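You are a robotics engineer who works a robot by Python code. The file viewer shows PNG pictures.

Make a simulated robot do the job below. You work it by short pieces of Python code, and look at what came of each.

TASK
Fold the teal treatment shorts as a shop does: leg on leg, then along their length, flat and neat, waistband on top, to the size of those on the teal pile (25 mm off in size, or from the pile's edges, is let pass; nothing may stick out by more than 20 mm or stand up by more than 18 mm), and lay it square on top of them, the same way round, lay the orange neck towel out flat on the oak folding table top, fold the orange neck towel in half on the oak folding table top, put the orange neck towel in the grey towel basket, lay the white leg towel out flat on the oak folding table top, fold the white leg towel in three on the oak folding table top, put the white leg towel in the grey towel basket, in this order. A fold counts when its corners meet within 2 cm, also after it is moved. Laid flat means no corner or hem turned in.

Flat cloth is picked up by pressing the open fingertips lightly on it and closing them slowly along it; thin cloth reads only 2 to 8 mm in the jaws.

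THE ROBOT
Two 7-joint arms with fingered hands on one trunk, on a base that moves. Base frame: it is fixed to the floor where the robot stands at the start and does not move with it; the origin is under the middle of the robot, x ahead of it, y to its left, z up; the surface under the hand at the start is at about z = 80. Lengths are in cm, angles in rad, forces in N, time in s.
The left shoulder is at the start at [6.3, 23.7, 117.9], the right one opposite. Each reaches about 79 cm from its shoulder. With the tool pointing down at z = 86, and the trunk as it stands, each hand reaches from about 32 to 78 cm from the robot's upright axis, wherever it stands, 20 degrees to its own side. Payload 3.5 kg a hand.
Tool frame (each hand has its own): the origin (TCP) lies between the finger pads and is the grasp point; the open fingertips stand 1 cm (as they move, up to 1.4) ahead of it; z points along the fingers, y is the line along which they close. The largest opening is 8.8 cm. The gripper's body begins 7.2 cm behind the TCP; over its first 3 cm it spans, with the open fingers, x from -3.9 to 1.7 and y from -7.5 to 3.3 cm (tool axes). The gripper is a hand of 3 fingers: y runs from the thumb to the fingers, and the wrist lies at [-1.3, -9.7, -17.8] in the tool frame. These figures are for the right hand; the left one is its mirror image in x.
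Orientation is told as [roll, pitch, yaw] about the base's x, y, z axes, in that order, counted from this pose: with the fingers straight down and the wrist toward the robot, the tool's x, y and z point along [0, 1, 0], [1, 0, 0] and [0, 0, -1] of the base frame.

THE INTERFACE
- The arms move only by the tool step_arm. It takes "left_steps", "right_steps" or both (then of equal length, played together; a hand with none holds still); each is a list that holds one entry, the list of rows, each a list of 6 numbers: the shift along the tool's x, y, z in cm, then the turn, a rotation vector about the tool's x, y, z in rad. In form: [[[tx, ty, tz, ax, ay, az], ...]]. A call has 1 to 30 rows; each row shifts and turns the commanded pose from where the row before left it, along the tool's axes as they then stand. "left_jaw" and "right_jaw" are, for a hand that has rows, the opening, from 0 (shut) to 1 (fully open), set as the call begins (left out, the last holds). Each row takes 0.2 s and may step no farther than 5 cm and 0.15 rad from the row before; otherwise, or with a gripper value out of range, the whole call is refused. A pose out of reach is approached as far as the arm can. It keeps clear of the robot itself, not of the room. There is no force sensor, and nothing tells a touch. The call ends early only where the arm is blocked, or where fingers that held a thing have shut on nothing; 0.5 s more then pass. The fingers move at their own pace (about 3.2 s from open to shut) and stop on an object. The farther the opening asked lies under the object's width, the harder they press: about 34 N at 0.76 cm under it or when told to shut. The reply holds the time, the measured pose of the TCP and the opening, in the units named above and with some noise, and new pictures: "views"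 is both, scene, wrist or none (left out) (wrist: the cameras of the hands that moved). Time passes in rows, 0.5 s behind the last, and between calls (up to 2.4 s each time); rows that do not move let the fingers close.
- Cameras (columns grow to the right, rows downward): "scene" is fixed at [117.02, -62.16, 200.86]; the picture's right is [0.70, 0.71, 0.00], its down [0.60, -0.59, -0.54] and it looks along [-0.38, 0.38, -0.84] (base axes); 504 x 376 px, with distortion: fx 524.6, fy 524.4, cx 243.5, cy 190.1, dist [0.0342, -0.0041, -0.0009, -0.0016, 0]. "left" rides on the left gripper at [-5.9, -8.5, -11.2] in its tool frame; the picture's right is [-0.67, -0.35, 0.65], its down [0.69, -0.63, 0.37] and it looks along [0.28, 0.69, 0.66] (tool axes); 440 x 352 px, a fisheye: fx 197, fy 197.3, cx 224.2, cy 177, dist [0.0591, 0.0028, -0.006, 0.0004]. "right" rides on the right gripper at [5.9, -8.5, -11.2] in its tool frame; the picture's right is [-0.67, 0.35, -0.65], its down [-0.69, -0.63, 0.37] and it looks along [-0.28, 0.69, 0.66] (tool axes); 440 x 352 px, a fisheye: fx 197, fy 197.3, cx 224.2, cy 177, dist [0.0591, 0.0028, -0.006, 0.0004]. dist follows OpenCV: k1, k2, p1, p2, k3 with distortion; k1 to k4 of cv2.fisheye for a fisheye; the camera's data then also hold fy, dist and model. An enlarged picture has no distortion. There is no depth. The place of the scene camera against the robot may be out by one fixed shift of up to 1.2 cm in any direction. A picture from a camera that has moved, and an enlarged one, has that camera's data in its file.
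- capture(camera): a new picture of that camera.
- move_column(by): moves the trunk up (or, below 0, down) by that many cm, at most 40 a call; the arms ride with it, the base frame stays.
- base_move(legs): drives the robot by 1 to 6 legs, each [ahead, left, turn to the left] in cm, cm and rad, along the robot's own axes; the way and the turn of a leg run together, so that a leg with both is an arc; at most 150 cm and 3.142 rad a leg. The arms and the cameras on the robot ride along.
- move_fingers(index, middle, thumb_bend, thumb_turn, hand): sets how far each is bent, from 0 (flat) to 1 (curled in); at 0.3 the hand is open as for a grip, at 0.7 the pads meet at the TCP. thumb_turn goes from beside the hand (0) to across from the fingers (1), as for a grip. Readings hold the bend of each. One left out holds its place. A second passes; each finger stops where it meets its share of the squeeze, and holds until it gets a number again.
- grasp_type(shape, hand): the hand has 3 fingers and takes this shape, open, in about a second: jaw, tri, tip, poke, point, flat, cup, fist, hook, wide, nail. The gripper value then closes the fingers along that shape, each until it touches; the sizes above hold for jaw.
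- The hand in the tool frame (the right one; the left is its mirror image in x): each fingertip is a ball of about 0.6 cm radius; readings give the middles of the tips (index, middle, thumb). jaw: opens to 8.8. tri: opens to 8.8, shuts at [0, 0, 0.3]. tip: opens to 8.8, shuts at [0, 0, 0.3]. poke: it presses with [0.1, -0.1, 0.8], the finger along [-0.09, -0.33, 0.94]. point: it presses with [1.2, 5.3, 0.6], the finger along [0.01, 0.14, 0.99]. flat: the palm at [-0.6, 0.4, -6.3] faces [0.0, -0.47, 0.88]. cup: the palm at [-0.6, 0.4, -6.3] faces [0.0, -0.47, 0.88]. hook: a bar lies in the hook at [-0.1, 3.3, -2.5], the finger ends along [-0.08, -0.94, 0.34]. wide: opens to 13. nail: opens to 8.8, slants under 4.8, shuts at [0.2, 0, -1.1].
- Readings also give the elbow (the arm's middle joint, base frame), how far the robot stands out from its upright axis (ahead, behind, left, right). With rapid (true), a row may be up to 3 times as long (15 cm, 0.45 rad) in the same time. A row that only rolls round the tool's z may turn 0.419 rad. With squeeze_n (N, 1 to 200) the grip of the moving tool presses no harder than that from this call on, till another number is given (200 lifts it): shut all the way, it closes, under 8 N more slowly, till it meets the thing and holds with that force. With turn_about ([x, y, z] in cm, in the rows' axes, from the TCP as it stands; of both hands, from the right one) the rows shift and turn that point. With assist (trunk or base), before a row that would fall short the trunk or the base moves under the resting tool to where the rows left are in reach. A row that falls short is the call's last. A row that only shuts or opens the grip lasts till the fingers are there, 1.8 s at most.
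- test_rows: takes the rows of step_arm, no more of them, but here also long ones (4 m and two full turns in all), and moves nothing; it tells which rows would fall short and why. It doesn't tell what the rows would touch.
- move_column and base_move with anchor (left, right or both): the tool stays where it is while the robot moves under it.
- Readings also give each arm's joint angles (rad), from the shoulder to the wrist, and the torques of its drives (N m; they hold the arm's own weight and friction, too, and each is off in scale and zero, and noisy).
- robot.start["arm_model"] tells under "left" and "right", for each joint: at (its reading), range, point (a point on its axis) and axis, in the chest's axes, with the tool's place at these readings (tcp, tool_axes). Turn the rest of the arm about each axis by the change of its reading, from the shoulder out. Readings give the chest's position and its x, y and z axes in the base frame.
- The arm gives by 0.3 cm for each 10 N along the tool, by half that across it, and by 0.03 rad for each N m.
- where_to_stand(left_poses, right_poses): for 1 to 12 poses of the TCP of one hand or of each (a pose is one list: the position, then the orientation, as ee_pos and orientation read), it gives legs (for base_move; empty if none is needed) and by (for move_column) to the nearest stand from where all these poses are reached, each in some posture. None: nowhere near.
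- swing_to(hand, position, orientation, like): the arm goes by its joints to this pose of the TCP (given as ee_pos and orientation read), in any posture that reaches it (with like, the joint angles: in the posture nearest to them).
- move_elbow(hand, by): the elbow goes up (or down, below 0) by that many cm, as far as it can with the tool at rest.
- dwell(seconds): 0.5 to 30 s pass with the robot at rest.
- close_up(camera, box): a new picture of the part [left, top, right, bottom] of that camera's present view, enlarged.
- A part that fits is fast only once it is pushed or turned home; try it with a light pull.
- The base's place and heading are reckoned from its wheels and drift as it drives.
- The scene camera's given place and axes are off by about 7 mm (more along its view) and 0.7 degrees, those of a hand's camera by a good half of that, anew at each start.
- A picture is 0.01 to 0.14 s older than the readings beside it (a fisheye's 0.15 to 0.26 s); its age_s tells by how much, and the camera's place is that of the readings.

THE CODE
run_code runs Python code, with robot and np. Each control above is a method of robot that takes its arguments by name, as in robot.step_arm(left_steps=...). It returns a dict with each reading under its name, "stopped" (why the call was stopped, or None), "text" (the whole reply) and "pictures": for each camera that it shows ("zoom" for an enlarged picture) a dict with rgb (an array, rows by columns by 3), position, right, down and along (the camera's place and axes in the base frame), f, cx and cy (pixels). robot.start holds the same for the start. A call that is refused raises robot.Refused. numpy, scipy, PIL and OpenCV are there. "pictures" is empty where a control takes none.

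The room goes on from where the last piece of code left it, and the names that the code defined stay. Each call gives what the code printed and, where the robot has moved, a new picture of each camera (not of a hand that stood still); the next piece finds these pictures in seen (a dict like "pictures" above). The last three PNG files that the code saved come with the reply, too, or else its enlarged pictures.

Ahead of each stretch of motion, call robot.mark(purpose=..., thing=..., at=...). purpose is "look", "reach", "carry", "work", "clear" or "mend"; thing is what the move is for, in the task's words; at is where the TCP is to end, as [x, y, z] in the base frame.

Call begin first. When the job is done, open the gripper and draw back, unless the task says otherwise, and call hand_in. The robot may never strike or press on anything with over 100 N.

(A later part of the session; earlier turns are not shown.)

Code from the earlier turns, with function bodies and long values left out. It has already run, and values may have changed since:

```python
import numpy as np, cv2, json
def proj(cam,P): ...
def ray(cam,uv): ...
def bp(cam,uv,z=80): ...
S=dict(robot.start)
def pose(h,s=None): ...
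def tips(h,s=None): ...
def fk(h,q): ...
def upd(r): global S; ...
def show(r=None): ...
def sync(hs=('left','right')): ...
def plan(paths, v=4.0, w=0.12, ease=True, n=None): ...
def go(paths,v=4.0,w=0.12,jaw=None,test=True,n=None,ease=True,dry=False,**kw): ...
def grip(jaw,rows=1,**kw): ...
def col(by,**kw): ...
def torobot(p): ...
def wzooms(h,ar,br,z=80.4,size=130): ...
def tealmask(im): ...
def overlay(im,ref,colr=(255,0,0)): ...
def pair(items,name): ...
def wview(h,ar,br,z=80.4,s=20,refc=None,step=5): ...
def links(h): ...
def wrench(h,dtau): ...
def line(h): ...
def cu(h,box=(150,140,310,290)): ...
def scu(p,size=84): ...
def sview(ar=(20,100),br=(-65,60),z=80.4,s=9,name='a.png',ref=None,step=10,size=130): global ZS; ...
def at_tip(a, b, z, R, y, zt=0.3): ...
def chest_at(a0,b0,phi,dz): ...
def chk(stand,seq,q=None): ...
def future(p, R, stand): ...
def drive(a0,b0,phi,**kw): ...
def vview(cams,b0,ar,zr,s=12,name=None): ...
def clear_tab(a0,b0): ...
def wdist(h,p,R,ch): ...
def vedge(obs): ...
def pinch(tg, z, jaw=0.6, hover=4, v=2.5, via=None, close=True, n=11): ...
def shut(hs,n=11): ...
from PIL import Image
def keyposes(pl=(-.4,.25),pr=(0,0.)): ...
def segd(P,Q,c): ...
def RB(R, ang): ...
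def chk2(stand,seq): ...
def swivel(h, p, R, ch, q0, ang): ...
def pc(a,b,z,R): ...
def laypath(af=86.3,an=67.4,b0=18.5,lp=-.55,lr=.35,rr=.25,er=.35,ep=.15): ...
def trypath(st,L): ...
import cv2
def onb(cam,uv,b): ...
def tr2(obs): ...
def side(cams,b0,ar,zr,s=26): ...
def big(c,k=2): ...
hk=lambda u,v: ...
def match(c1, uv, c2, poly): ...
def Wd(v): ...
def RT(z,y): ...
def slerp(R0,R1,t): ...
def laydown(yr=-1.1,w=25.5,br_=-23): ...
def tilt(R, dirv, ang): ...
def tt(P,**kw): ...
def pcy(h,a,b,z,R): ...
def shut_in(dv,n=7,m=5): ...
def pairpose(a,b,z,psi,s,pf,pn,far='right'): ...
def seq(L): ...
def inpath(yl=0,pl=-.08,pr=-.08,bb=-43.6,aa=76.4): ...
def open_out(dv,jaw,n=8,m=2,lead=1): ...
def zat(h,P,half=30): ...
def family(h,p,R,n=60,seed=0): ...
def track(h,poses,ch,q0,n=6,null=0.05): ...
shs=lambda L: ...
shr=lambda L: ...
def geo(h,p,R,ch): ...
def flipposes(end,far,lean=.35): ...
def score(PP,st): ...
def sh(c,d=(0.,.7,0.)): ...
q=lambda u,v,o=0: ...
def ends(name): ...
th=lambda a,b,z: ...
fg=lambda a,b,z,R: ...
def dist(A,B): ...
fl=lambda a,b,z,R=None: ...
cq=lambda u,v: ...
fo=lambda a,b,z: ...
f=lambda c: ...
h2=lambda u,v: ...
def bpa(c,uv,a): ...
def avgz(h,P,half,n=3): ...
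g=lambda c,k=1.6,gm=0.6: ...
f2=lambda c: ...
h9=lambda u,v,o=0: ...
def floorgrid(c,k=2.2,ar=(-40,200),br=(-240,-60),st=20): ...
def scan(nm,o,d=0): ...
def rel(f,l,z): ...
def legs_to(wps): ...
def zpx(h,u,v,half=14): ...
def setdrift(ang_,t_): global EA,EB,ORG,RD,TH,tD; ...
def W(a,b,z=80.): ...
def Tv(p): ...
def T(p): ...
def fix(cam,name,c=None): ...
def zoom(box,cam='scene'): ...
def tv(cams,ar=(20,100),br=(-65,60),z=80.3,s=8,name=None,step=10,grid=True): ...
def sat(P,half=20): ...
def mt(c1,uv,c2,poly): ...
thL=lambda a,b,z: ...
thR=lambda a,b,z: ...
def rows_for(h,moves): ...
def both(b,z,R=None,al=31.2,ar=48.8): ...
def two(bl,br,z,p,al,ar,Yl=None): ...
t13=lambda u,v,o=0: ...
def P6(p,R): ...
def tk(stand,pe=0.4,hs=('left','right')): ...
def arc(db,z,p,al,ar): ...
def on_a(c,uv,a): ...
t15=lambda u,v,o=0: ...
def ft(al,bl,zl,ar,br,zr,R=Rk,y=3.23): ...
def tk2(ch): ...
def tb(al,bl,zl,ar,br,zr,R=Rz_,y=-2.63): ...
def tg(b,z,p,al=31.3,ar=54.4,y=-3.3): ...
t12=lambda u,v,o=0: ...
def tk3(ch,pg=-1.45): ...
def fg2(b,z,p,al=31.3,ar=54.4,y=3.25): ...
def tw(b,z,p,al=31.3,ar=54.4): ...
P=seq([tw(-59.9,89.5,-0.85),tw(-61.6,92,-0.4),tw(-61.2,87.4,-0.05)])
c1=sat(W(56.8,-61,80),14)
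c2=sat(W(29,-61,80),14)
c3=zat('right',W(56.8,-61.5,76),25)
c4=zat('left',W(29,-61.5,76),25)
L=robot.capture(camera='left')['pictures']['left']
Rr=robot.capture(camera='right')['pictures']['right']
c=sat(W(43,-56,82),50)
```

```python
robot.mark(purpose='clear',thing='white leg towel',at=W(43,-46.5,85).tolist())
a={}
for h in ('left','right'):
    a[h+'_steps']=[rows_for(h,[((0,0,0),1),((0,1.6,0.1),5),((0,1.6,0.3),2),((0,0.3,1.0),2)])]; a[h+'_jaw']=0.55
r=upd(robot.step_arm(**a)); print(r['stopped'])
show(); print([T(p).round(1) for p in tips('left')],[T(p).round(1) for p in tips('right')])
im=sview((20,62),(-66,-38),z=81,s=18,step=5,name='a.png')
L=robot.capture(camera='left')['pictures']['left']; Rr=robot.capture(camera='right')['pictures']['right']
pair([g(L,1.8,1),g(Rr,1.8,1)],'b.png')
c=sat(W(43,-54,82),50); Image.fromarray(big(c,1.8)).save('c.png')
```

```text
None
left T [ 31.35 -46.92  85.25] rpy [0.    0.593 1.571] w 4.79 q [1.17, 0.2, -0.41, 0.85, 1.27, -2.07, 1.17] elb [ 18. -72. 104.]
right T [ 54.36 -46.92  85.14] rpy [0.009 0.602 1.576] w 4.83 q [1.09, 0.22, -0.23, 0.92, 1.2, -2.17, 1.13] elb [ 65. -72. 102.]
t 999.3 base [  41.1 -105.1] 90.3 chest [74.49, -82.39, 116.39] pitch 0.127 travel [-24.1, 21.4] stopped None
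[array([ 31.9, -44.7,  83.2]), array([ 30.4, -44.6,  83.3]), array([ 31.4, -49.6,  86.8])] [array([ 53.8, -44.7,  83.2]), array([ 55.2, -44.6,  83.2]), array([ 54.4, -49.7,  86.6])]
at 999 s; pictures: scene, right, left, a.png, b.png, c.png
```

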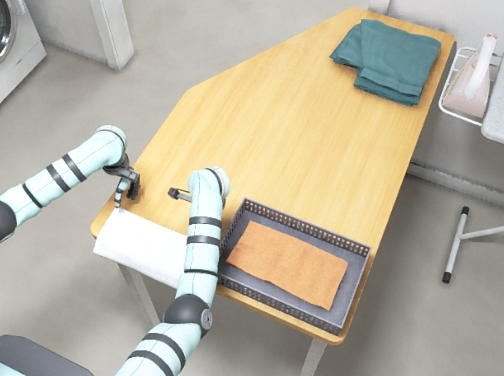

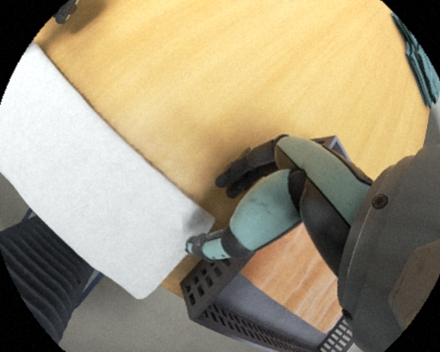

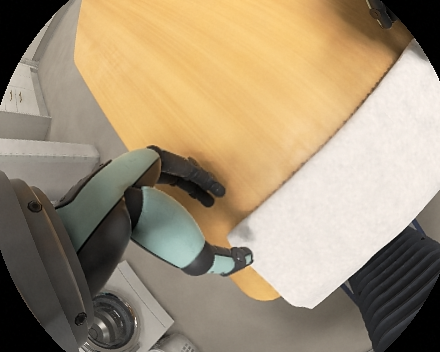

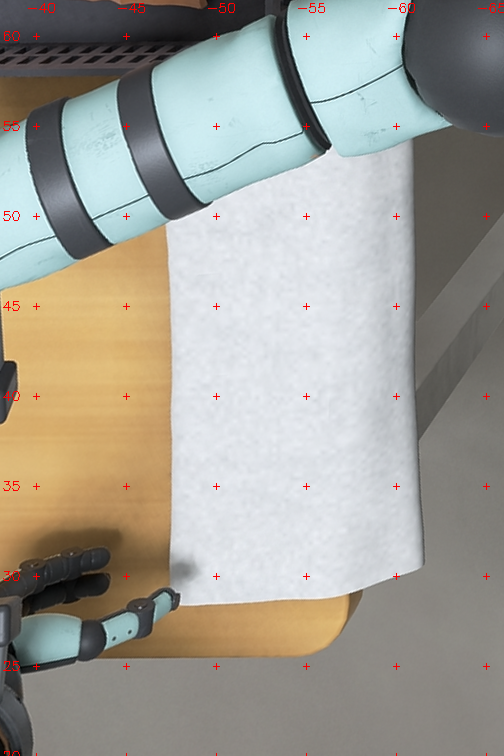

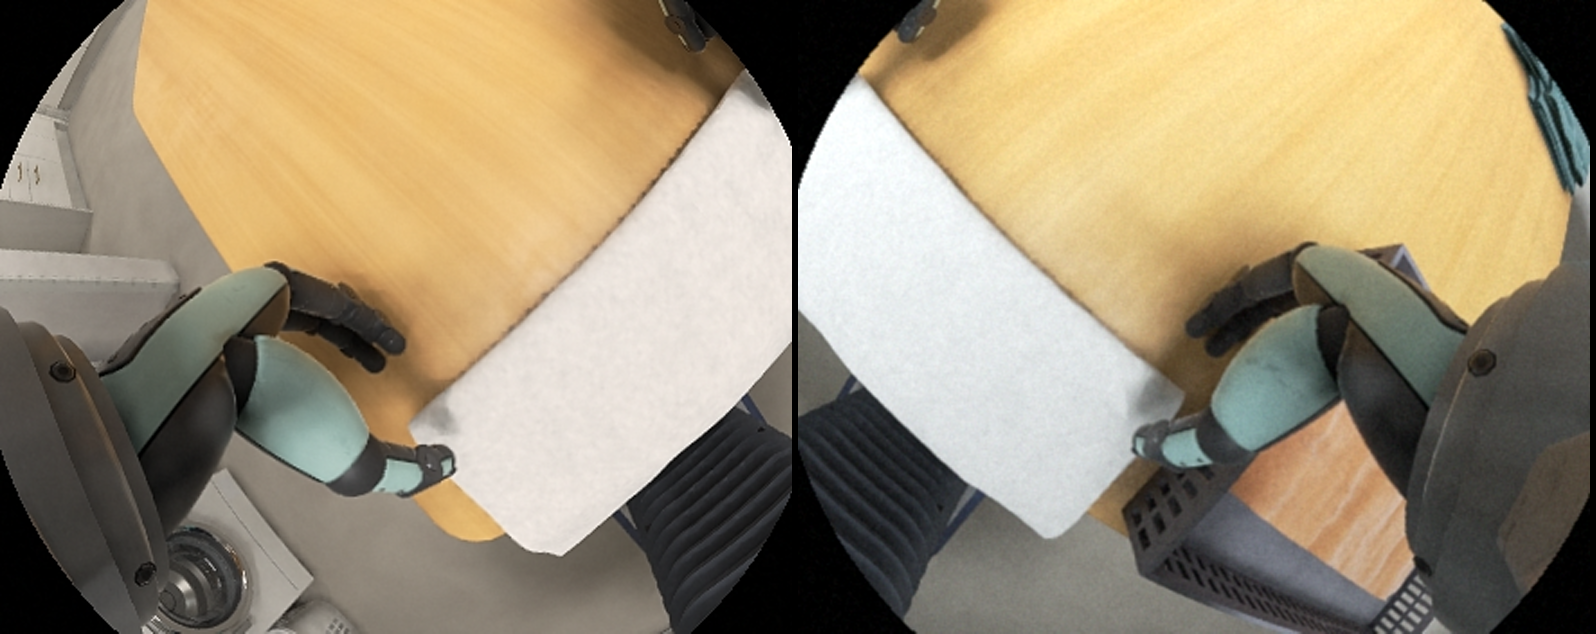

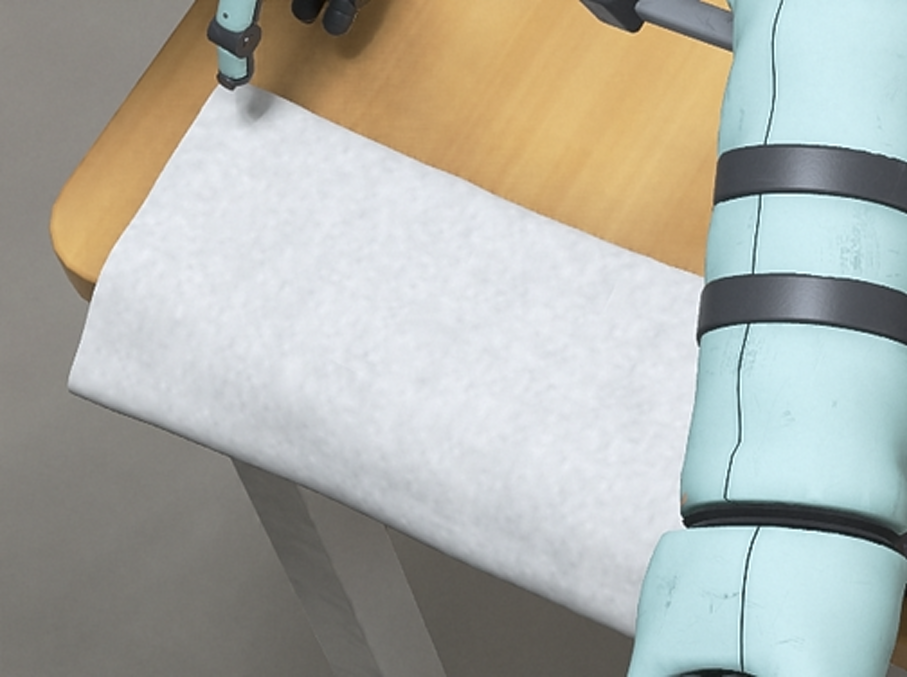

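```python
robot.mark(purpose='reach',thing='white leg towel',at=W(43,-58.8,79.8).tolist())
P=seq([tw(-55,87,0.0),tw(-62.5,84.5,-0.75),tw(-63.8,79.5,-1.3)])
r=go(P,v=2.5,w=0.14,jaw={'left':.8,'right':.8})
show(); print([T(p).round(1) for p in tips('left')],[T(p).round(1) for p in tips('right')])
L=robot.capture(camera='left')['pictures']['left']; Rr=robot.capture(camera='right')['pictures']['right']
pair([g(L,1.8,.7),g(Rr,1.8,.7)],'b.png')
c1=sat(W(56.8,-58.5,79.5),11); c2=sat(W(56.8,-49,81),9); pair([g(c1,1.6,.7),g(c2,1.6,.7)],'a.png')
c6=zat('left',W(29.5,-59,79),30); c7=zat('right',W(56.3,-59,79),30)
pair([g(c6,1.6,.6),g(c7,1.6,.6)],'c.png')
```

```text
left T [ 31.3  -63.83  79.55] rpy [ 0.009 -1.302  1.557] w 7.33 q [0.3, 0.46, -1.23, 1.55, -1.23, -1.67, 2.58] elb [  7. -94.  88.]
right T [ 54.36 -63.9   79.6 ] rpy [ 0.03  -1.3    1.543] w 7.03 q [0.12, 0.48, -1.0, 1.6, -1.48, -1.46, 2.59] elb [ 77. -98.  88.]
t 1003.9 base [  41.1 -105.1] 90.3 chest [74.61, -82.7, 116.45] pitch 0.123 travel [-24.1, 21.4] stopped None
[array([ 31.8, -62.3,  83.4]), array([ 30.4, -62.4,  83.4]), array([ 31.3, -64.7,  75.5])] [array([ 54. , -62.5,  83.5]), array([ 55.2, -62.5,  83.5]), array([ 54.4, -64.7,  75.5])]
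at 1004 s; pictures: scene, right, left, b.png, a.png, c.png
```

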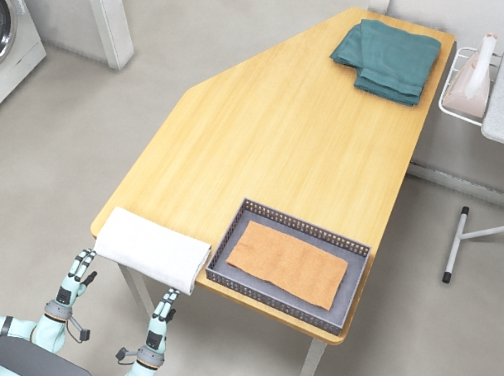

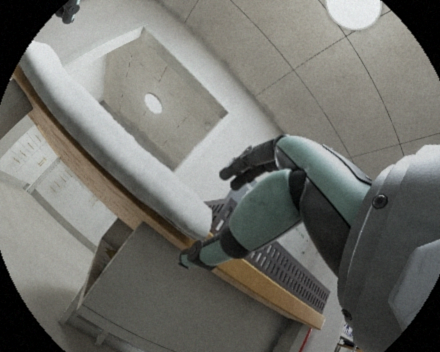

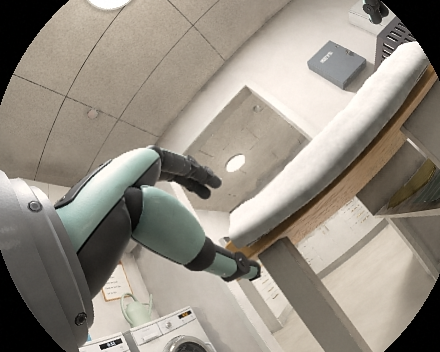

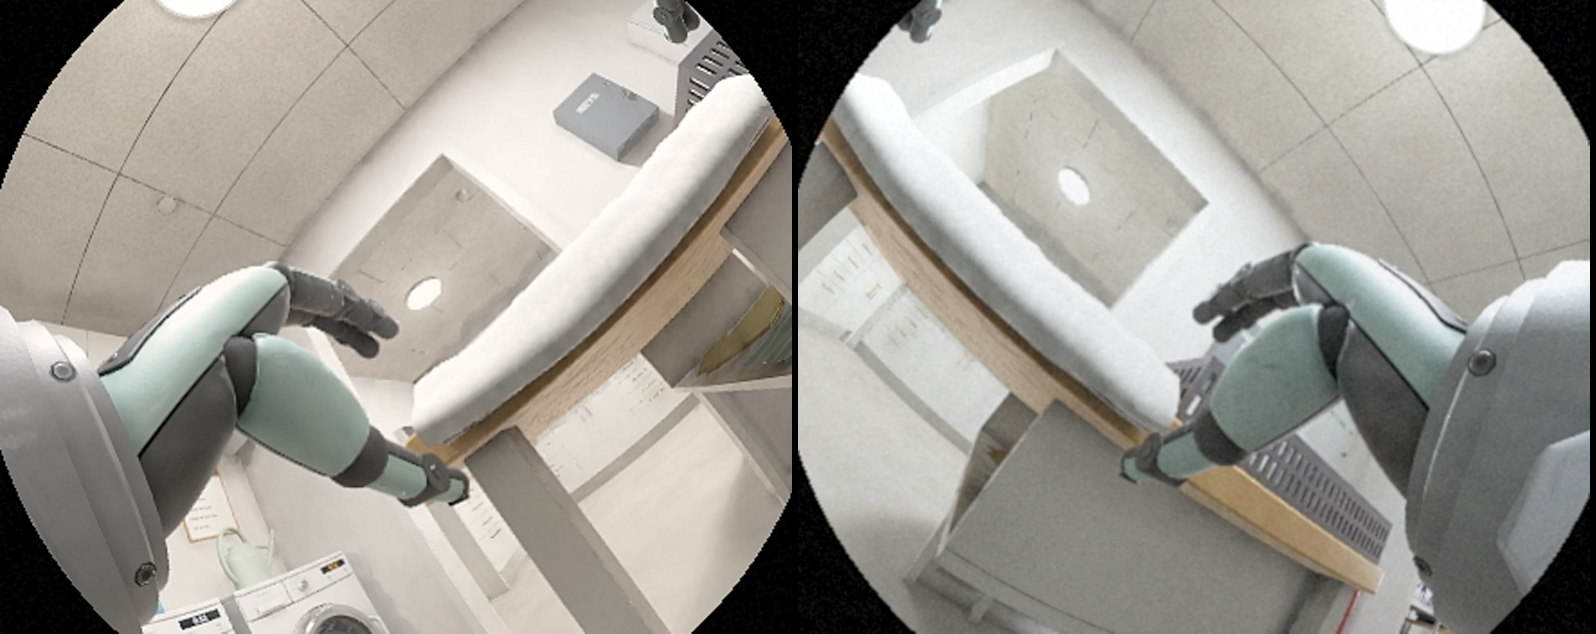

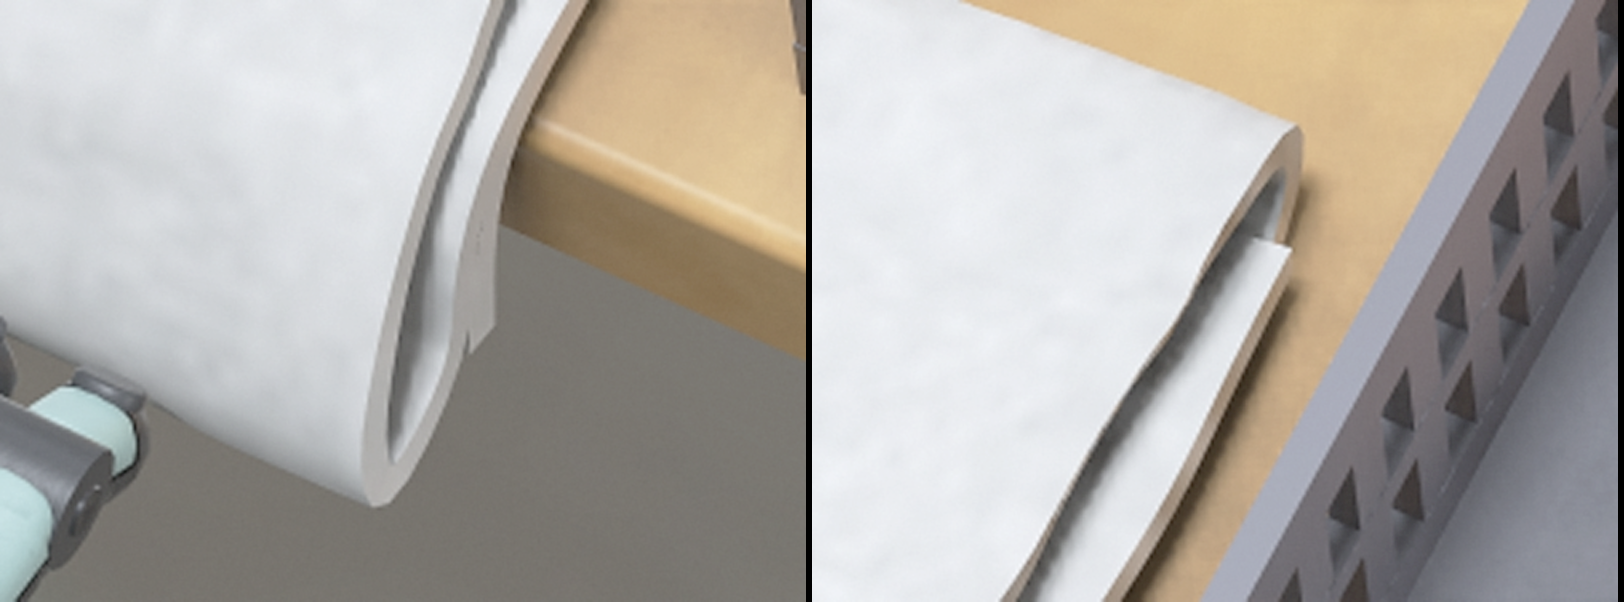

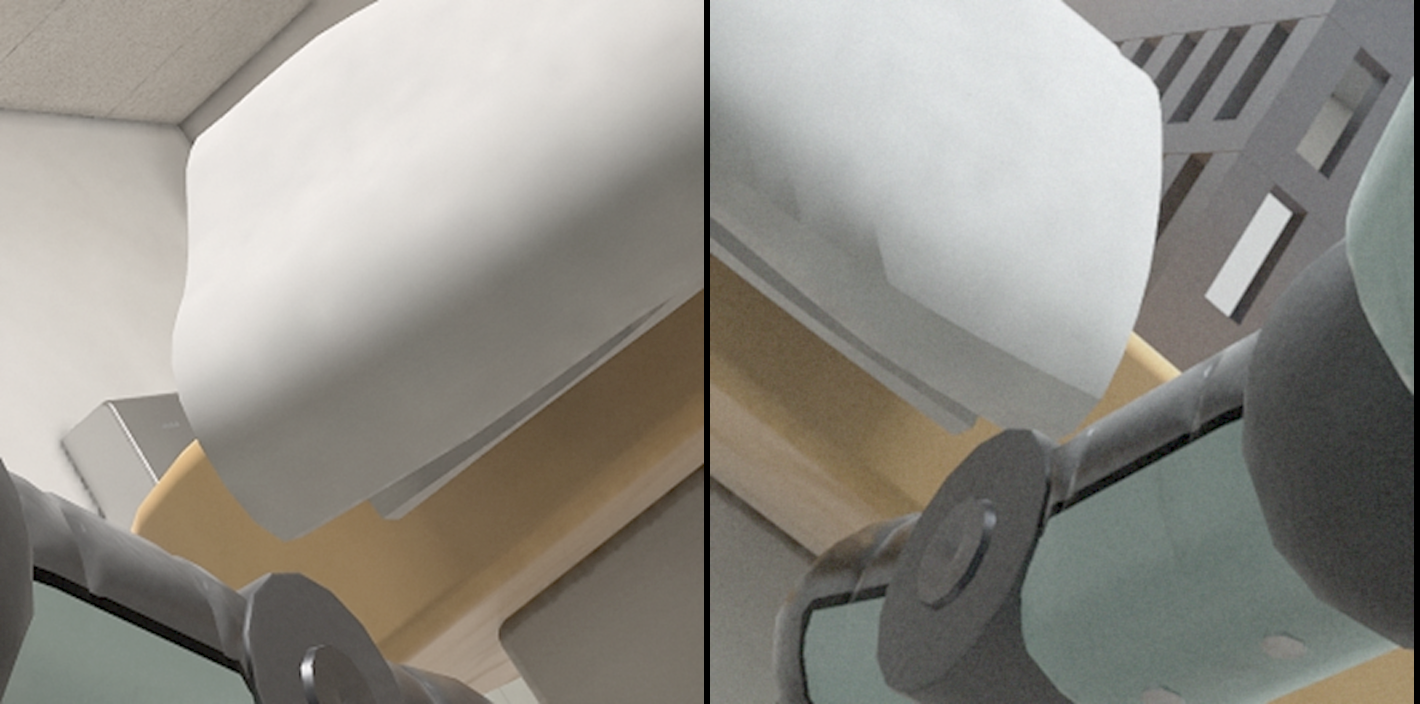

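```python
print('A far',tr2([(c1,q(483,337)),(c7,q(968,428,710))]))
print('f1 far',tr2([(c1,q(378,495)),(c7,q(1085,420,710))]))
print('B far',[T(bp(c2,q(1289,255,812),z)).round(1) for z in (80.5,80.8)],'f2 far',[T(bp(c2,q(1298,135,812),z)).round(1) for z in (80.8,81.2)])
c8=zat('right',W(29.5,-59,79),12); c9=zat('left',W(56.5,-59,79),12); c3=sat(W(29.5,-59.5,79.5),8)
pair([g(c8,1.3,.6),g(c9,1.3,.6),g(c3,1.3,.8)],'a.png')
```

```text
A far (array([ 56.9, -58. ,  78. ]), (array([0.2, 0.2]),))
f1 far (array([ 56.9, -60. ,  78.3]), (array([0.15, 0.15]),))
B far [array([ 56.8, -48. ,  80.5]), array([ 56.9, -48.1,  80.8])] f2 far [array([ 56.3, -46.8,  80.8]), array([ 56.5, -47. ,  81.2])]
at 1004 s; pictures: a.png
```

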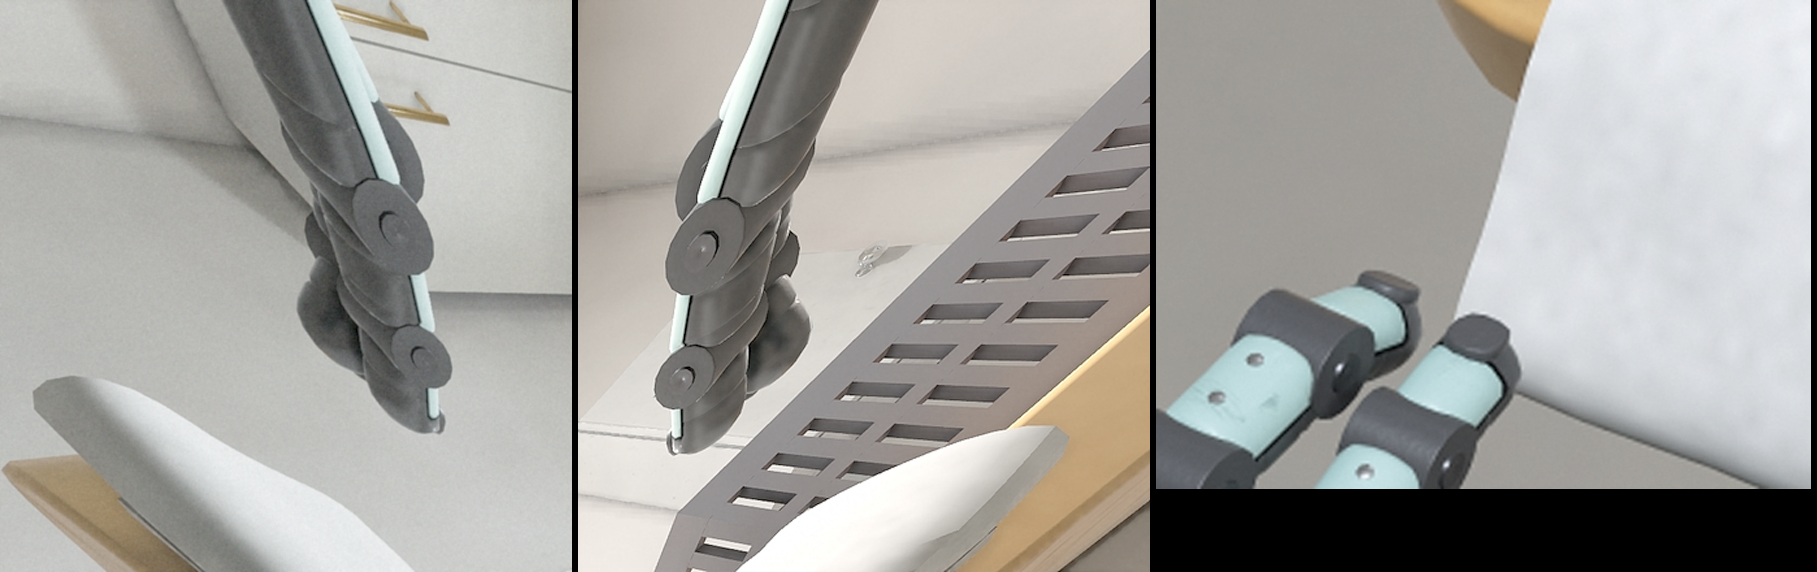

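```python
print('A near',tr2([(c6,q(378,508)),(c8,t13(119,502))]))
print('f1 near',tr2([(c6,q(283,538)),(c8,t13(36,400))]))
print('A far2',tr2([(c7,q(975,420,710)),(c9,t13(997,527,578))]))
print('f1 far2',tr2([(c7,q(1085,420,710)),(c9,t13(1067,440,578))]))
print([on_a(c6,q(378,508),a) for a in (28.5,29,29.5)],[on_a(c6,q(283,538),a) for a in (28.5,29,29.5)])
```

```text
A near (array([ 29.7, -59.1,  77.8]), (array([0.07, 0.07]),))
f1 near (array([ 29.7, -61.1,  77.8]), (array([0.06, 0.06]),))
A far2 (array([ 56.3, -59. ,  77.9]), (array([0.09, 0.09]),))
f1 far2 (array([ 56.5, -60.6,  78.1]), (array([0.13, 0.13]),))
[array([ 28.5, -56.6,  78.3]), array([ 29. , -57.7,  78.1]), array([ 29.5, -58.8,  77.9])] [array([ 28.5, -58.7,  78.3]), array([ 29. , -59.7,  78.1]), array([ 29.5, -60.7,  77.9])]
at 1004 s; pictures: none, as the robot has not moved
```

```python
r=go(seq([tw(-60.5,79.5,-1.45,31.4,54.5),tw(-57.85,79.65,-1.5,31.4,54.6)]),n=6,jaw={'left':.6,'right':.6})
show(); print([T(p).round(1) for p in tips('left')],[T(p).round(1) for p in tips('right')])
c6=zat('left',W(31,-58,78),40); c7=zat('right',W(55,-58,78),40)
pair([g(c6,1.6,.6),g(c7,1.6,.6)],'c.png')
c1=sat(W(56.3,-58.5,79),11); Image.fromarray(g(c1,1.6,.7)).save('a.png')
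```

```text
left T [ 31.36 -57.86  79.73] rpy [-0.03  -1.504  1.592] w 5.55 q [0.43, 0.33, -1.17, 1.17, -1.32, -1.78, 2.88] elb [ 11. -90.  88.]
right T [ 54.55 -57.91  79.77] rpy [ 0.066 -1.496  1.503] w 5.28 q [0.28, 0.36, -0.94, 1.24, -1.58, -1.6, 2.88] elb [ 73. -93.  88.]
t 1005.5 base [  41.1 -105.2] 90.3 chest [74.58, -82.62, 116.42] pitch 0.124 travel [-24.1, 21.4] stopped None
[array([ 31.9, -57.2,  82.9]), array([ 30.4, -57.4,  82.9]), array([ 31.4, -57.8,  76.4])] [array([ 54.1, -57.3,  83. ]), array([ 55.4, -57.4,  82.9]), array([ 54.5, -57.8,  76.5])]
at 1006 s; pictures: scene, right, left, c.png, a.png
```

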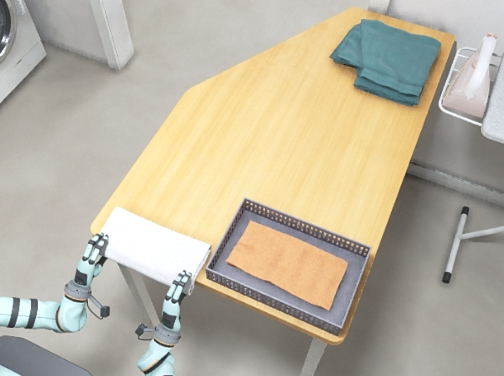

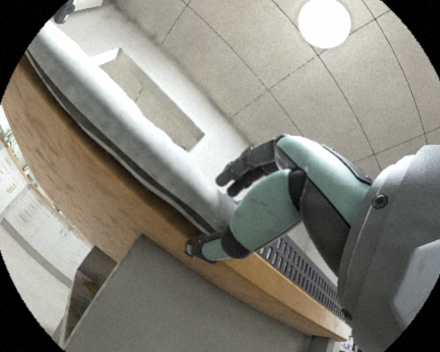

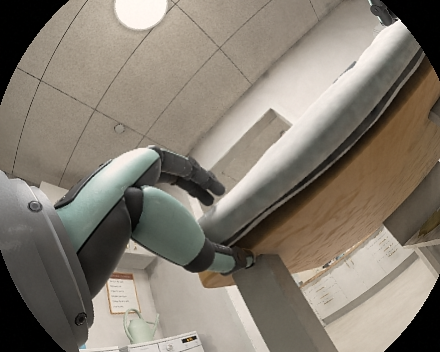

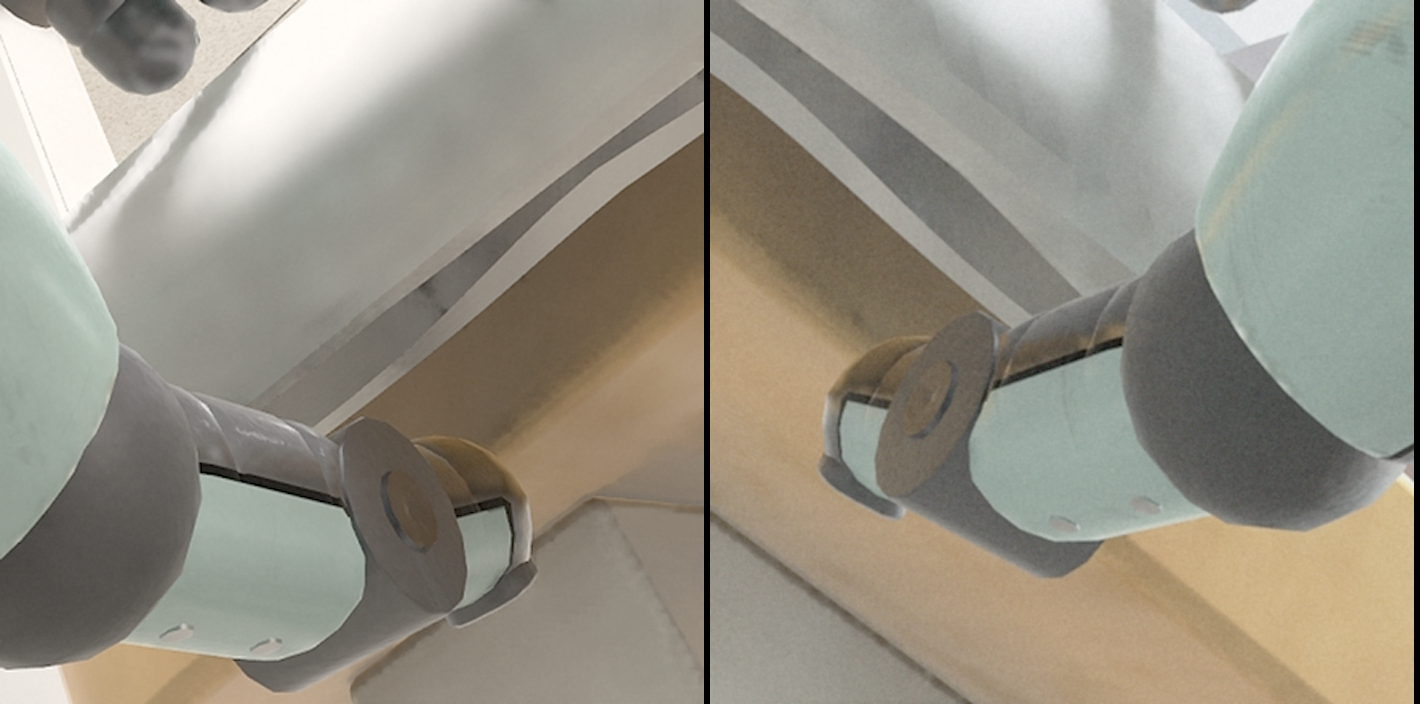

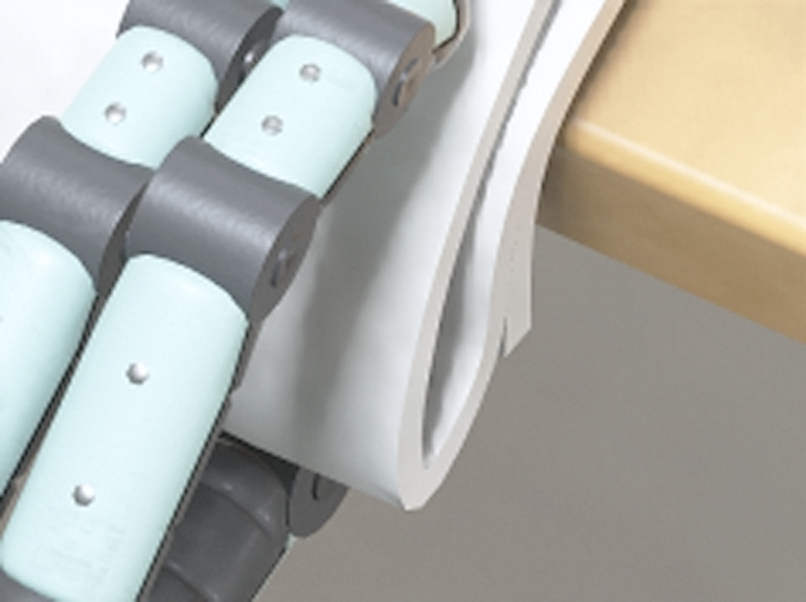

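```python
def on_b(c,uv,b):
    D=ray(c,uv); p=c['position']; t=(b-T(p)[1])/Tv(D)[1]; return T(p+t*D).round(2)
c8=zat('right',W(66,-57,78.5),30); im=g(c8,1.6,.7).copy()
for b_,colr in ((-56.6,(255,0,0)),(-56.9,(0,160,0)),(-57.2,(0,0,255))):
    for z in (80,77):
        for a_ in np.arange(60,75,1.0):
            u=proj(c8,W(a_,b_,z))*1.6; cv2.circle(im,(int(u[0]),int(u[1])),2,colr,-1)
Image.fromarray(im).save('a.png')
print('hem L',[T(bp(c6,q(372,400),z)).round(2) for z in (77.8,78.0,78.3)])
print('hem R',[T(bp(c7,q(985,315,710),z)).round(2) for z in (77.8,78.0,78.3)])
print('low edge L',[T(bp(c6,q(600,375),z)).round(2) for z in (77,77.2)],'R',[T(bp(c7,q(770,270,710),z)).round(2) for z in (77,77.2)])
```

```text
hem L [array([ 31.33, -57.61,  77.8 ]), array([ 31.09, -57.17,  78.  ]), array([ 30.73, -56.51,  78.3 ])]
hem R [array([ 54.67, -57.81,  77.8 ]), array([ 54.88, -57.38,  78.  ]), array([ 55.2 , -56.72,  78.3 ])]
low edge L [array([ 33.01, -56.84,  77.  ]), array([ 32.8 , -56.29,  77.2 ])] R [array([ 52.84, -57.52,  77.  ]), array([ 53.01, -57.  ,  77.2 ])]
at 1006 s; pictures: a.png
```

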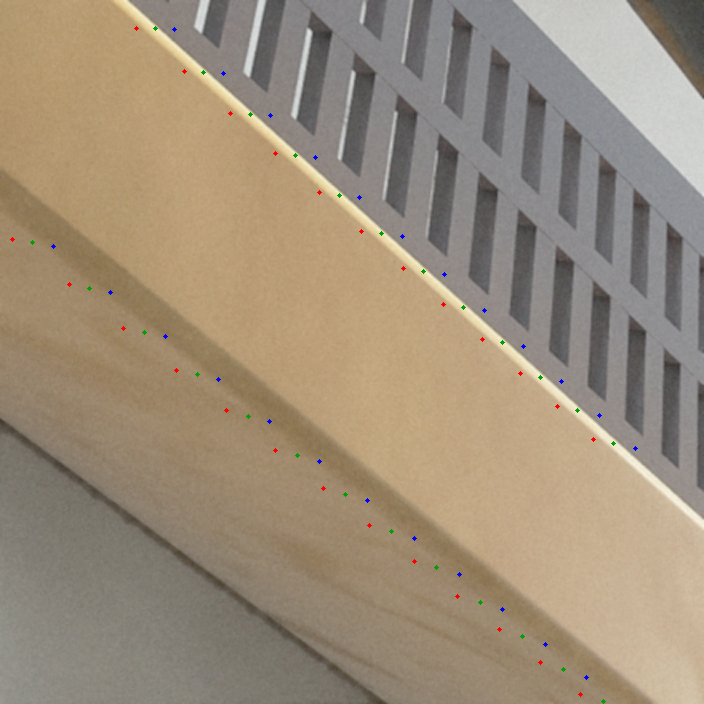

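```python
def in_tool(h,c,uv,x):
    p,R=pose(h); D=R.T@ray(c,uv); o=R.T@(c['position']-p); return (o+D*(x-o[0])/D[0]).round(2)
print('R joint',[in_tool('right',c7,q(930,398,710),x) for x in (0.5,0.7,0.9)])
print('L joint',[in_tool('left',c6,q(408,512),-x) for x in (0.5,0.7,0.9)])
print('R knuckle',in_tool('right',c7,q(1265,380,710),0),'L',in_tool('left',c6,q(60,505),0))
print(S['right_fingertips'],S['right_bend'])
print((proj(c7,tips('right')[2])*1.6+[710,0]).round())
L=robot.capture(camera='left')['pictures']['left']; Rr=robot.capture(camera='right')['pictures']['right']
pair([g(L,1.8,.7),g(Rr,1.8,.7)],'b.png')
```

```text
R joint [array([ 0.5 , -3.4 , -0.83]), array([ 0.7 , -3.59, -1.25]), array([ 0.9 , -3.79, -1.66])]
L joint [array([-0.5 , -3.42, -0.76]), array([-0.7 , -3.58, -1.11]), array([-0.9 , -3.73, -1.45])]
R knuckle [ 0.   -3.43 -4.11] L [ 0.   -3.36 -3.89]
[[0.49, 3.23, 0.32], [-0.88, 3.17, 0.29], [0.01, -3.3, 0.31]] [0.46, 0.46, 0.46, 1.0]
[901. 440.]
at 1006 s; pictures: b.png
```

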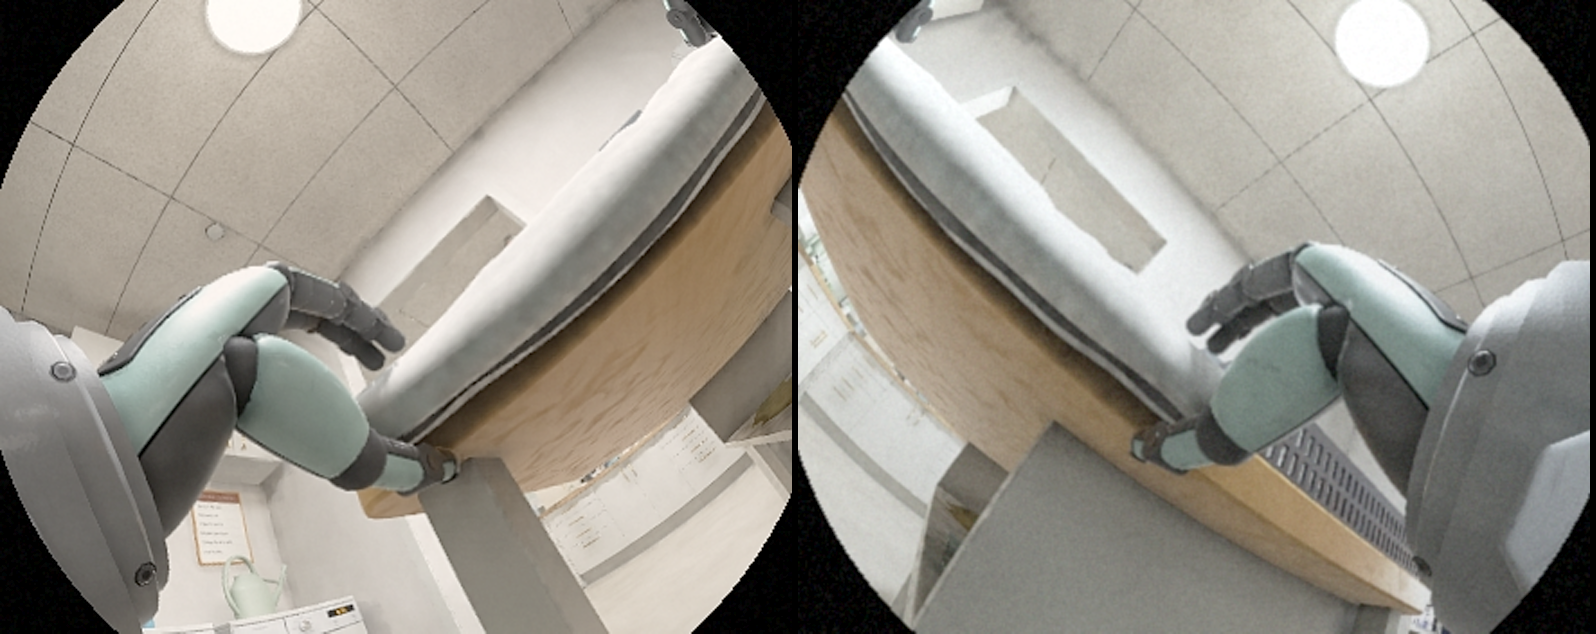

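```python
def th_(b,z,p): return tg(b,z,p,31.4,54.6)
r=go(seq([th_(-56.65,76.35,-1.42),th_(-56.65,76.4,-1.1)]),n=5)
c6a=zat('left',W(31,-58,78),40); c7a=zat('right',W(55,-58,78),40)
r=go(seq([th_(-57.5,76.75,-1.15),th_(-57.85,77.55,-1.25),th_(-58.1,78.45,-1.38),th_(-58.25,79.4,-1.5)]),n=8,test=False)
show(); print([T(p).round(1) for p in tips('left')],[T(p).round(1) for p in tips('right')])
c6=zat('left',W(31,-59,80),45); c7=zat('right',W(55,-59,80),45)
pair([g(c6a,1.2,.6),g(c7a,1.2,.6)],'b.png'); pair([g(c6,1.6,.6),g(c7,1.6,.6)],'c.png')
c1=sat(W(56.3,-58.5,80.5),13); Image.fromarray(g(c1,1.6,.7)).save('a.png')
```

```text
left T [ 31.4  -58.37  82.8 ] rpy [ 0.005 -1.501  1.561] w 5.13 q [0.42, 0.4, -1.16, 1.36, -1.32, -1.72, 2.73] elb [  9. -90.  89.]
right T [ 54.53 -58.41  82.76] rpy [ 0.073 -1.497  1.498] w 5.28 q [0.26, 0.42, -0.94, 1.42, -1.57, -1.53, 2.75] elb [ 75. -94.  88.]
t 1011.3 base [  41.1 -105.1] 90.3 chest [74.59, -82.65, 116.42] pitch 0.124 travel [-24.1, 21.4] stopped None
[array([ 31.9, -57.9,  85.9]), array([ 30.5, -57.8,  85.9]), array([ 31.4, -58.4,  79.4])] [array([ 54.1, -57.9,  86. ]), array([ 55.4, -57.9,  85.9]), array([ 54.5, -58.3,  79.4])]
at 1011 s; pictures: scene, right, left, b.png, c.png, a.png
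```

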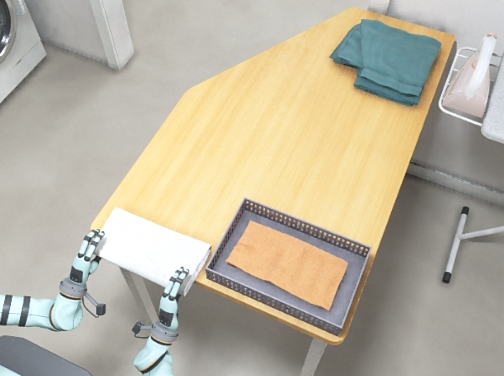

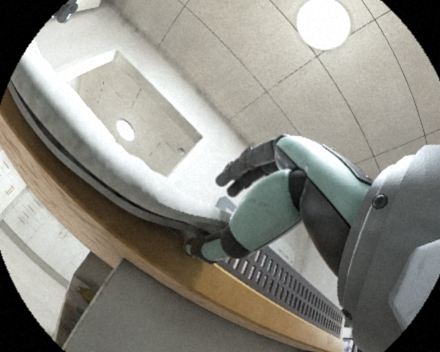

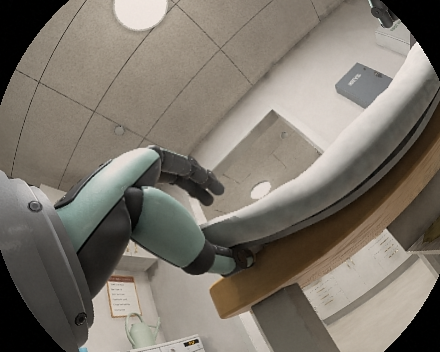

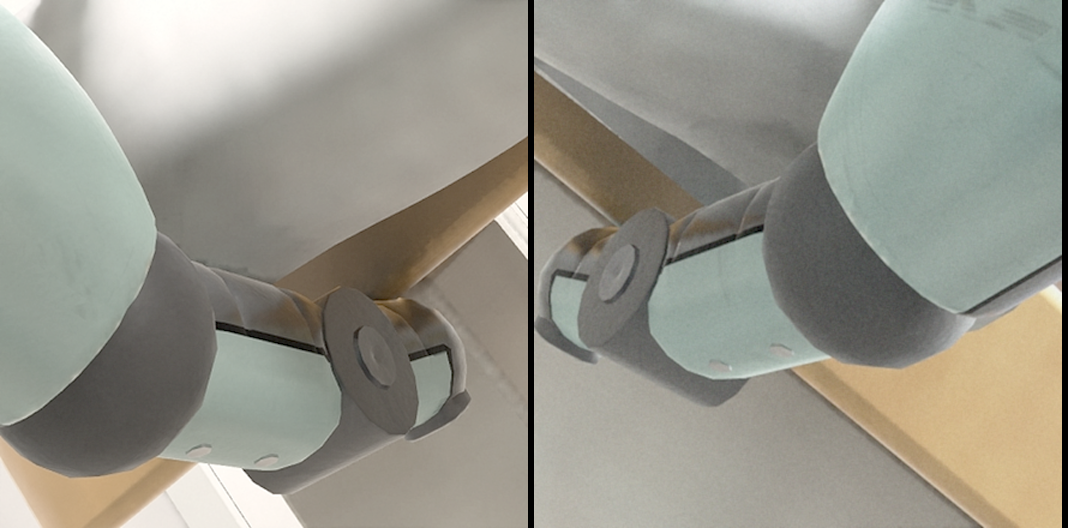

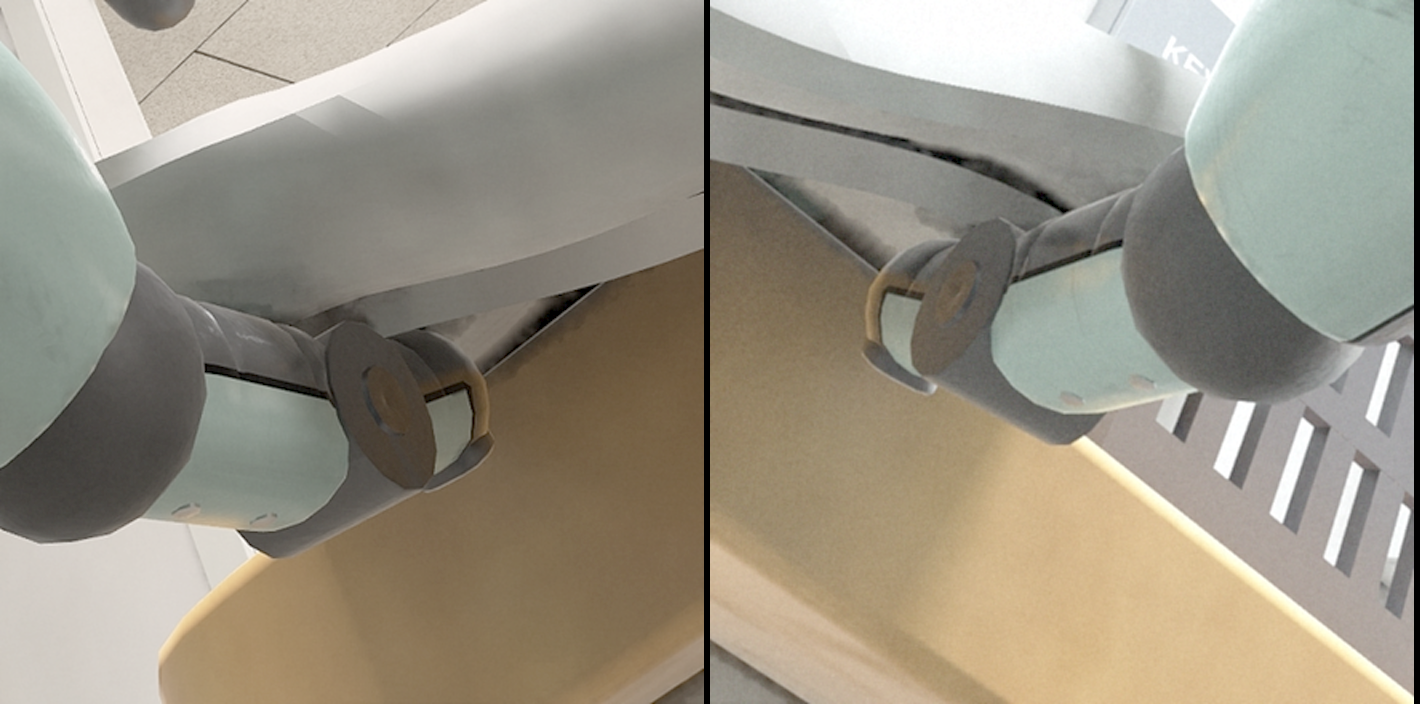

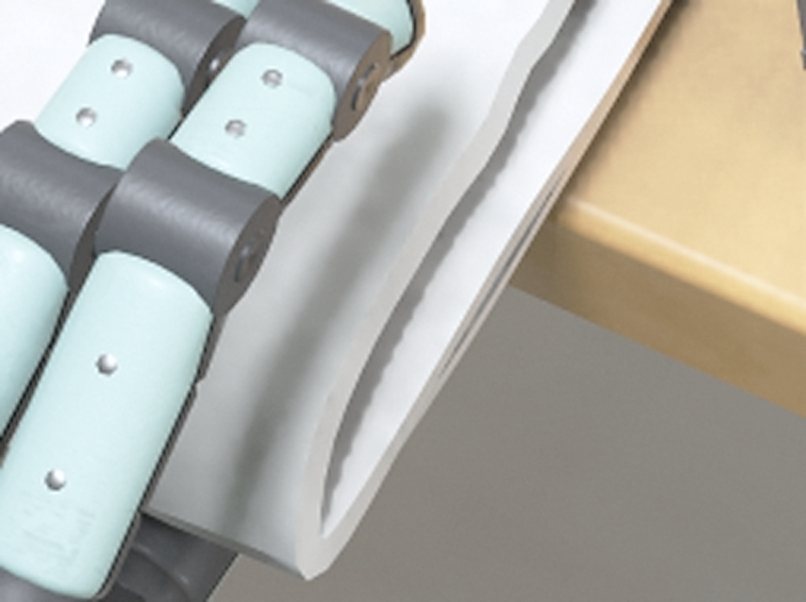

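```python
for z in (79.4,79.8,80.2,80.6): print(z,'apex',T(bp(c1,q(315,570),z)).round(1),'A',T(bp(c1,q(437,378),z)).round(1))
c8=zat('right',W(29.5,-60,80),12); c9=zat('left',W(56.5,-60,80),12); c3=sat(W(29.5,-60,80.5),9); c2=sat(W(56.8,-49,81),9)
pair([g(c8,1.3,.6),g(c9,1.3,.6),g(c3,1.3,.8)],'a.png')
im=sview((20,62),(-66,-38),z=81,s=18,step=5,name='b.png')
print(T(bp(c2,(0,0),81)))
Image.fromarray(g(c2,1.6,.7)).save('c.png')
```

```text
79.4 apex [ 56.4 -61.1  79.4] A [ 56.5 -58.7  79.4]
79.8 apex [ 56.5 -61.2  79.8] A [ 56.6 -58.8  79.8]
80.2 apex [ 56.6 -61.3  80.2] A [ 56.7 -58.9  80.2]
80.6 apex [ 56.7 -61.4  80.6] A [ 56.8 -59.   80.6]
Traceback (most recent call last):
  File "code419", line 2, in <module>
    c8=zat('right',W(29.5,-60,80),12); c9=zat('left',W(56.5,-60,80),12); c3=sat(W(29.5,-60,80.5),9); c2=sat(W(56.8,-49,81),9)
                                          ~~~^^^^^^^^^^^^^^^^^^^^^^^^^^
  File "code170", line 8, in zat
    return zoom([int(max(0,u-half)),int(max(0,v-half)),int(min(439,u+half)),int(min(351,v+half))],h)
  File "code337", line 17, in zoom
    def zoom(box,cam='scene'): return fix(robot.close_up(camera=cam,box=[int(b) for b in box])['pictures']['zoom'],cam)
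                                          ~~~~~~~~~~~~~~^^^^^^^^^^^^^^^^^^^^^^^^^^^^^^^^^^^^^^
Refused: the box must be [left, top, right, bottom]
at 1011 s; pictures: 3752_zoom.png
```

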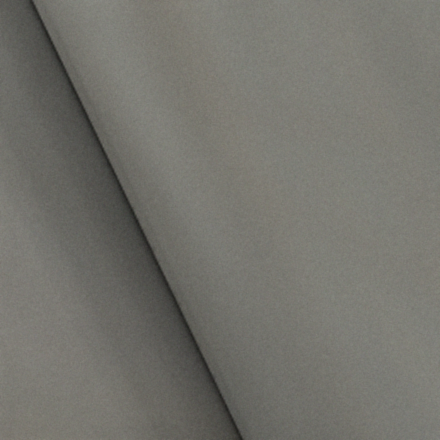

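```python
c3=sat(W(29.5,-60,80.5),9); c2=sat(W(56.8,-49,81),9)
pair([g(c2,1.6,.7),g(c3,1.6,.8)],'a.png')
im=sview((20,62),(-66,-38),z=81,s=18,step=5,name='b.png')
c1=sat(W(56.7,-59.5,80),5); Image.fromarray(g(c1,1.6,1.5)).save('c.png')
for h,c,o in (('left',c6,0),('right',c7,710)):
    print(h,[(proj(c,W(a,b,z))*1.6+[o,0]).round() for a,b,z in ([(32.4,-59.5,80.1),(32.4,-61.3,80.6)] if h=='left' else [(53.6,-59.5,80.1),(53.6,-61.3,80.6)])])
```

```text
left [array([379., 290.]), array([232., 221.])]
right [array([964., 203.]), array([1101.,  131.])]
at 1011 s; pictures: a.png, b.png, c.png
```

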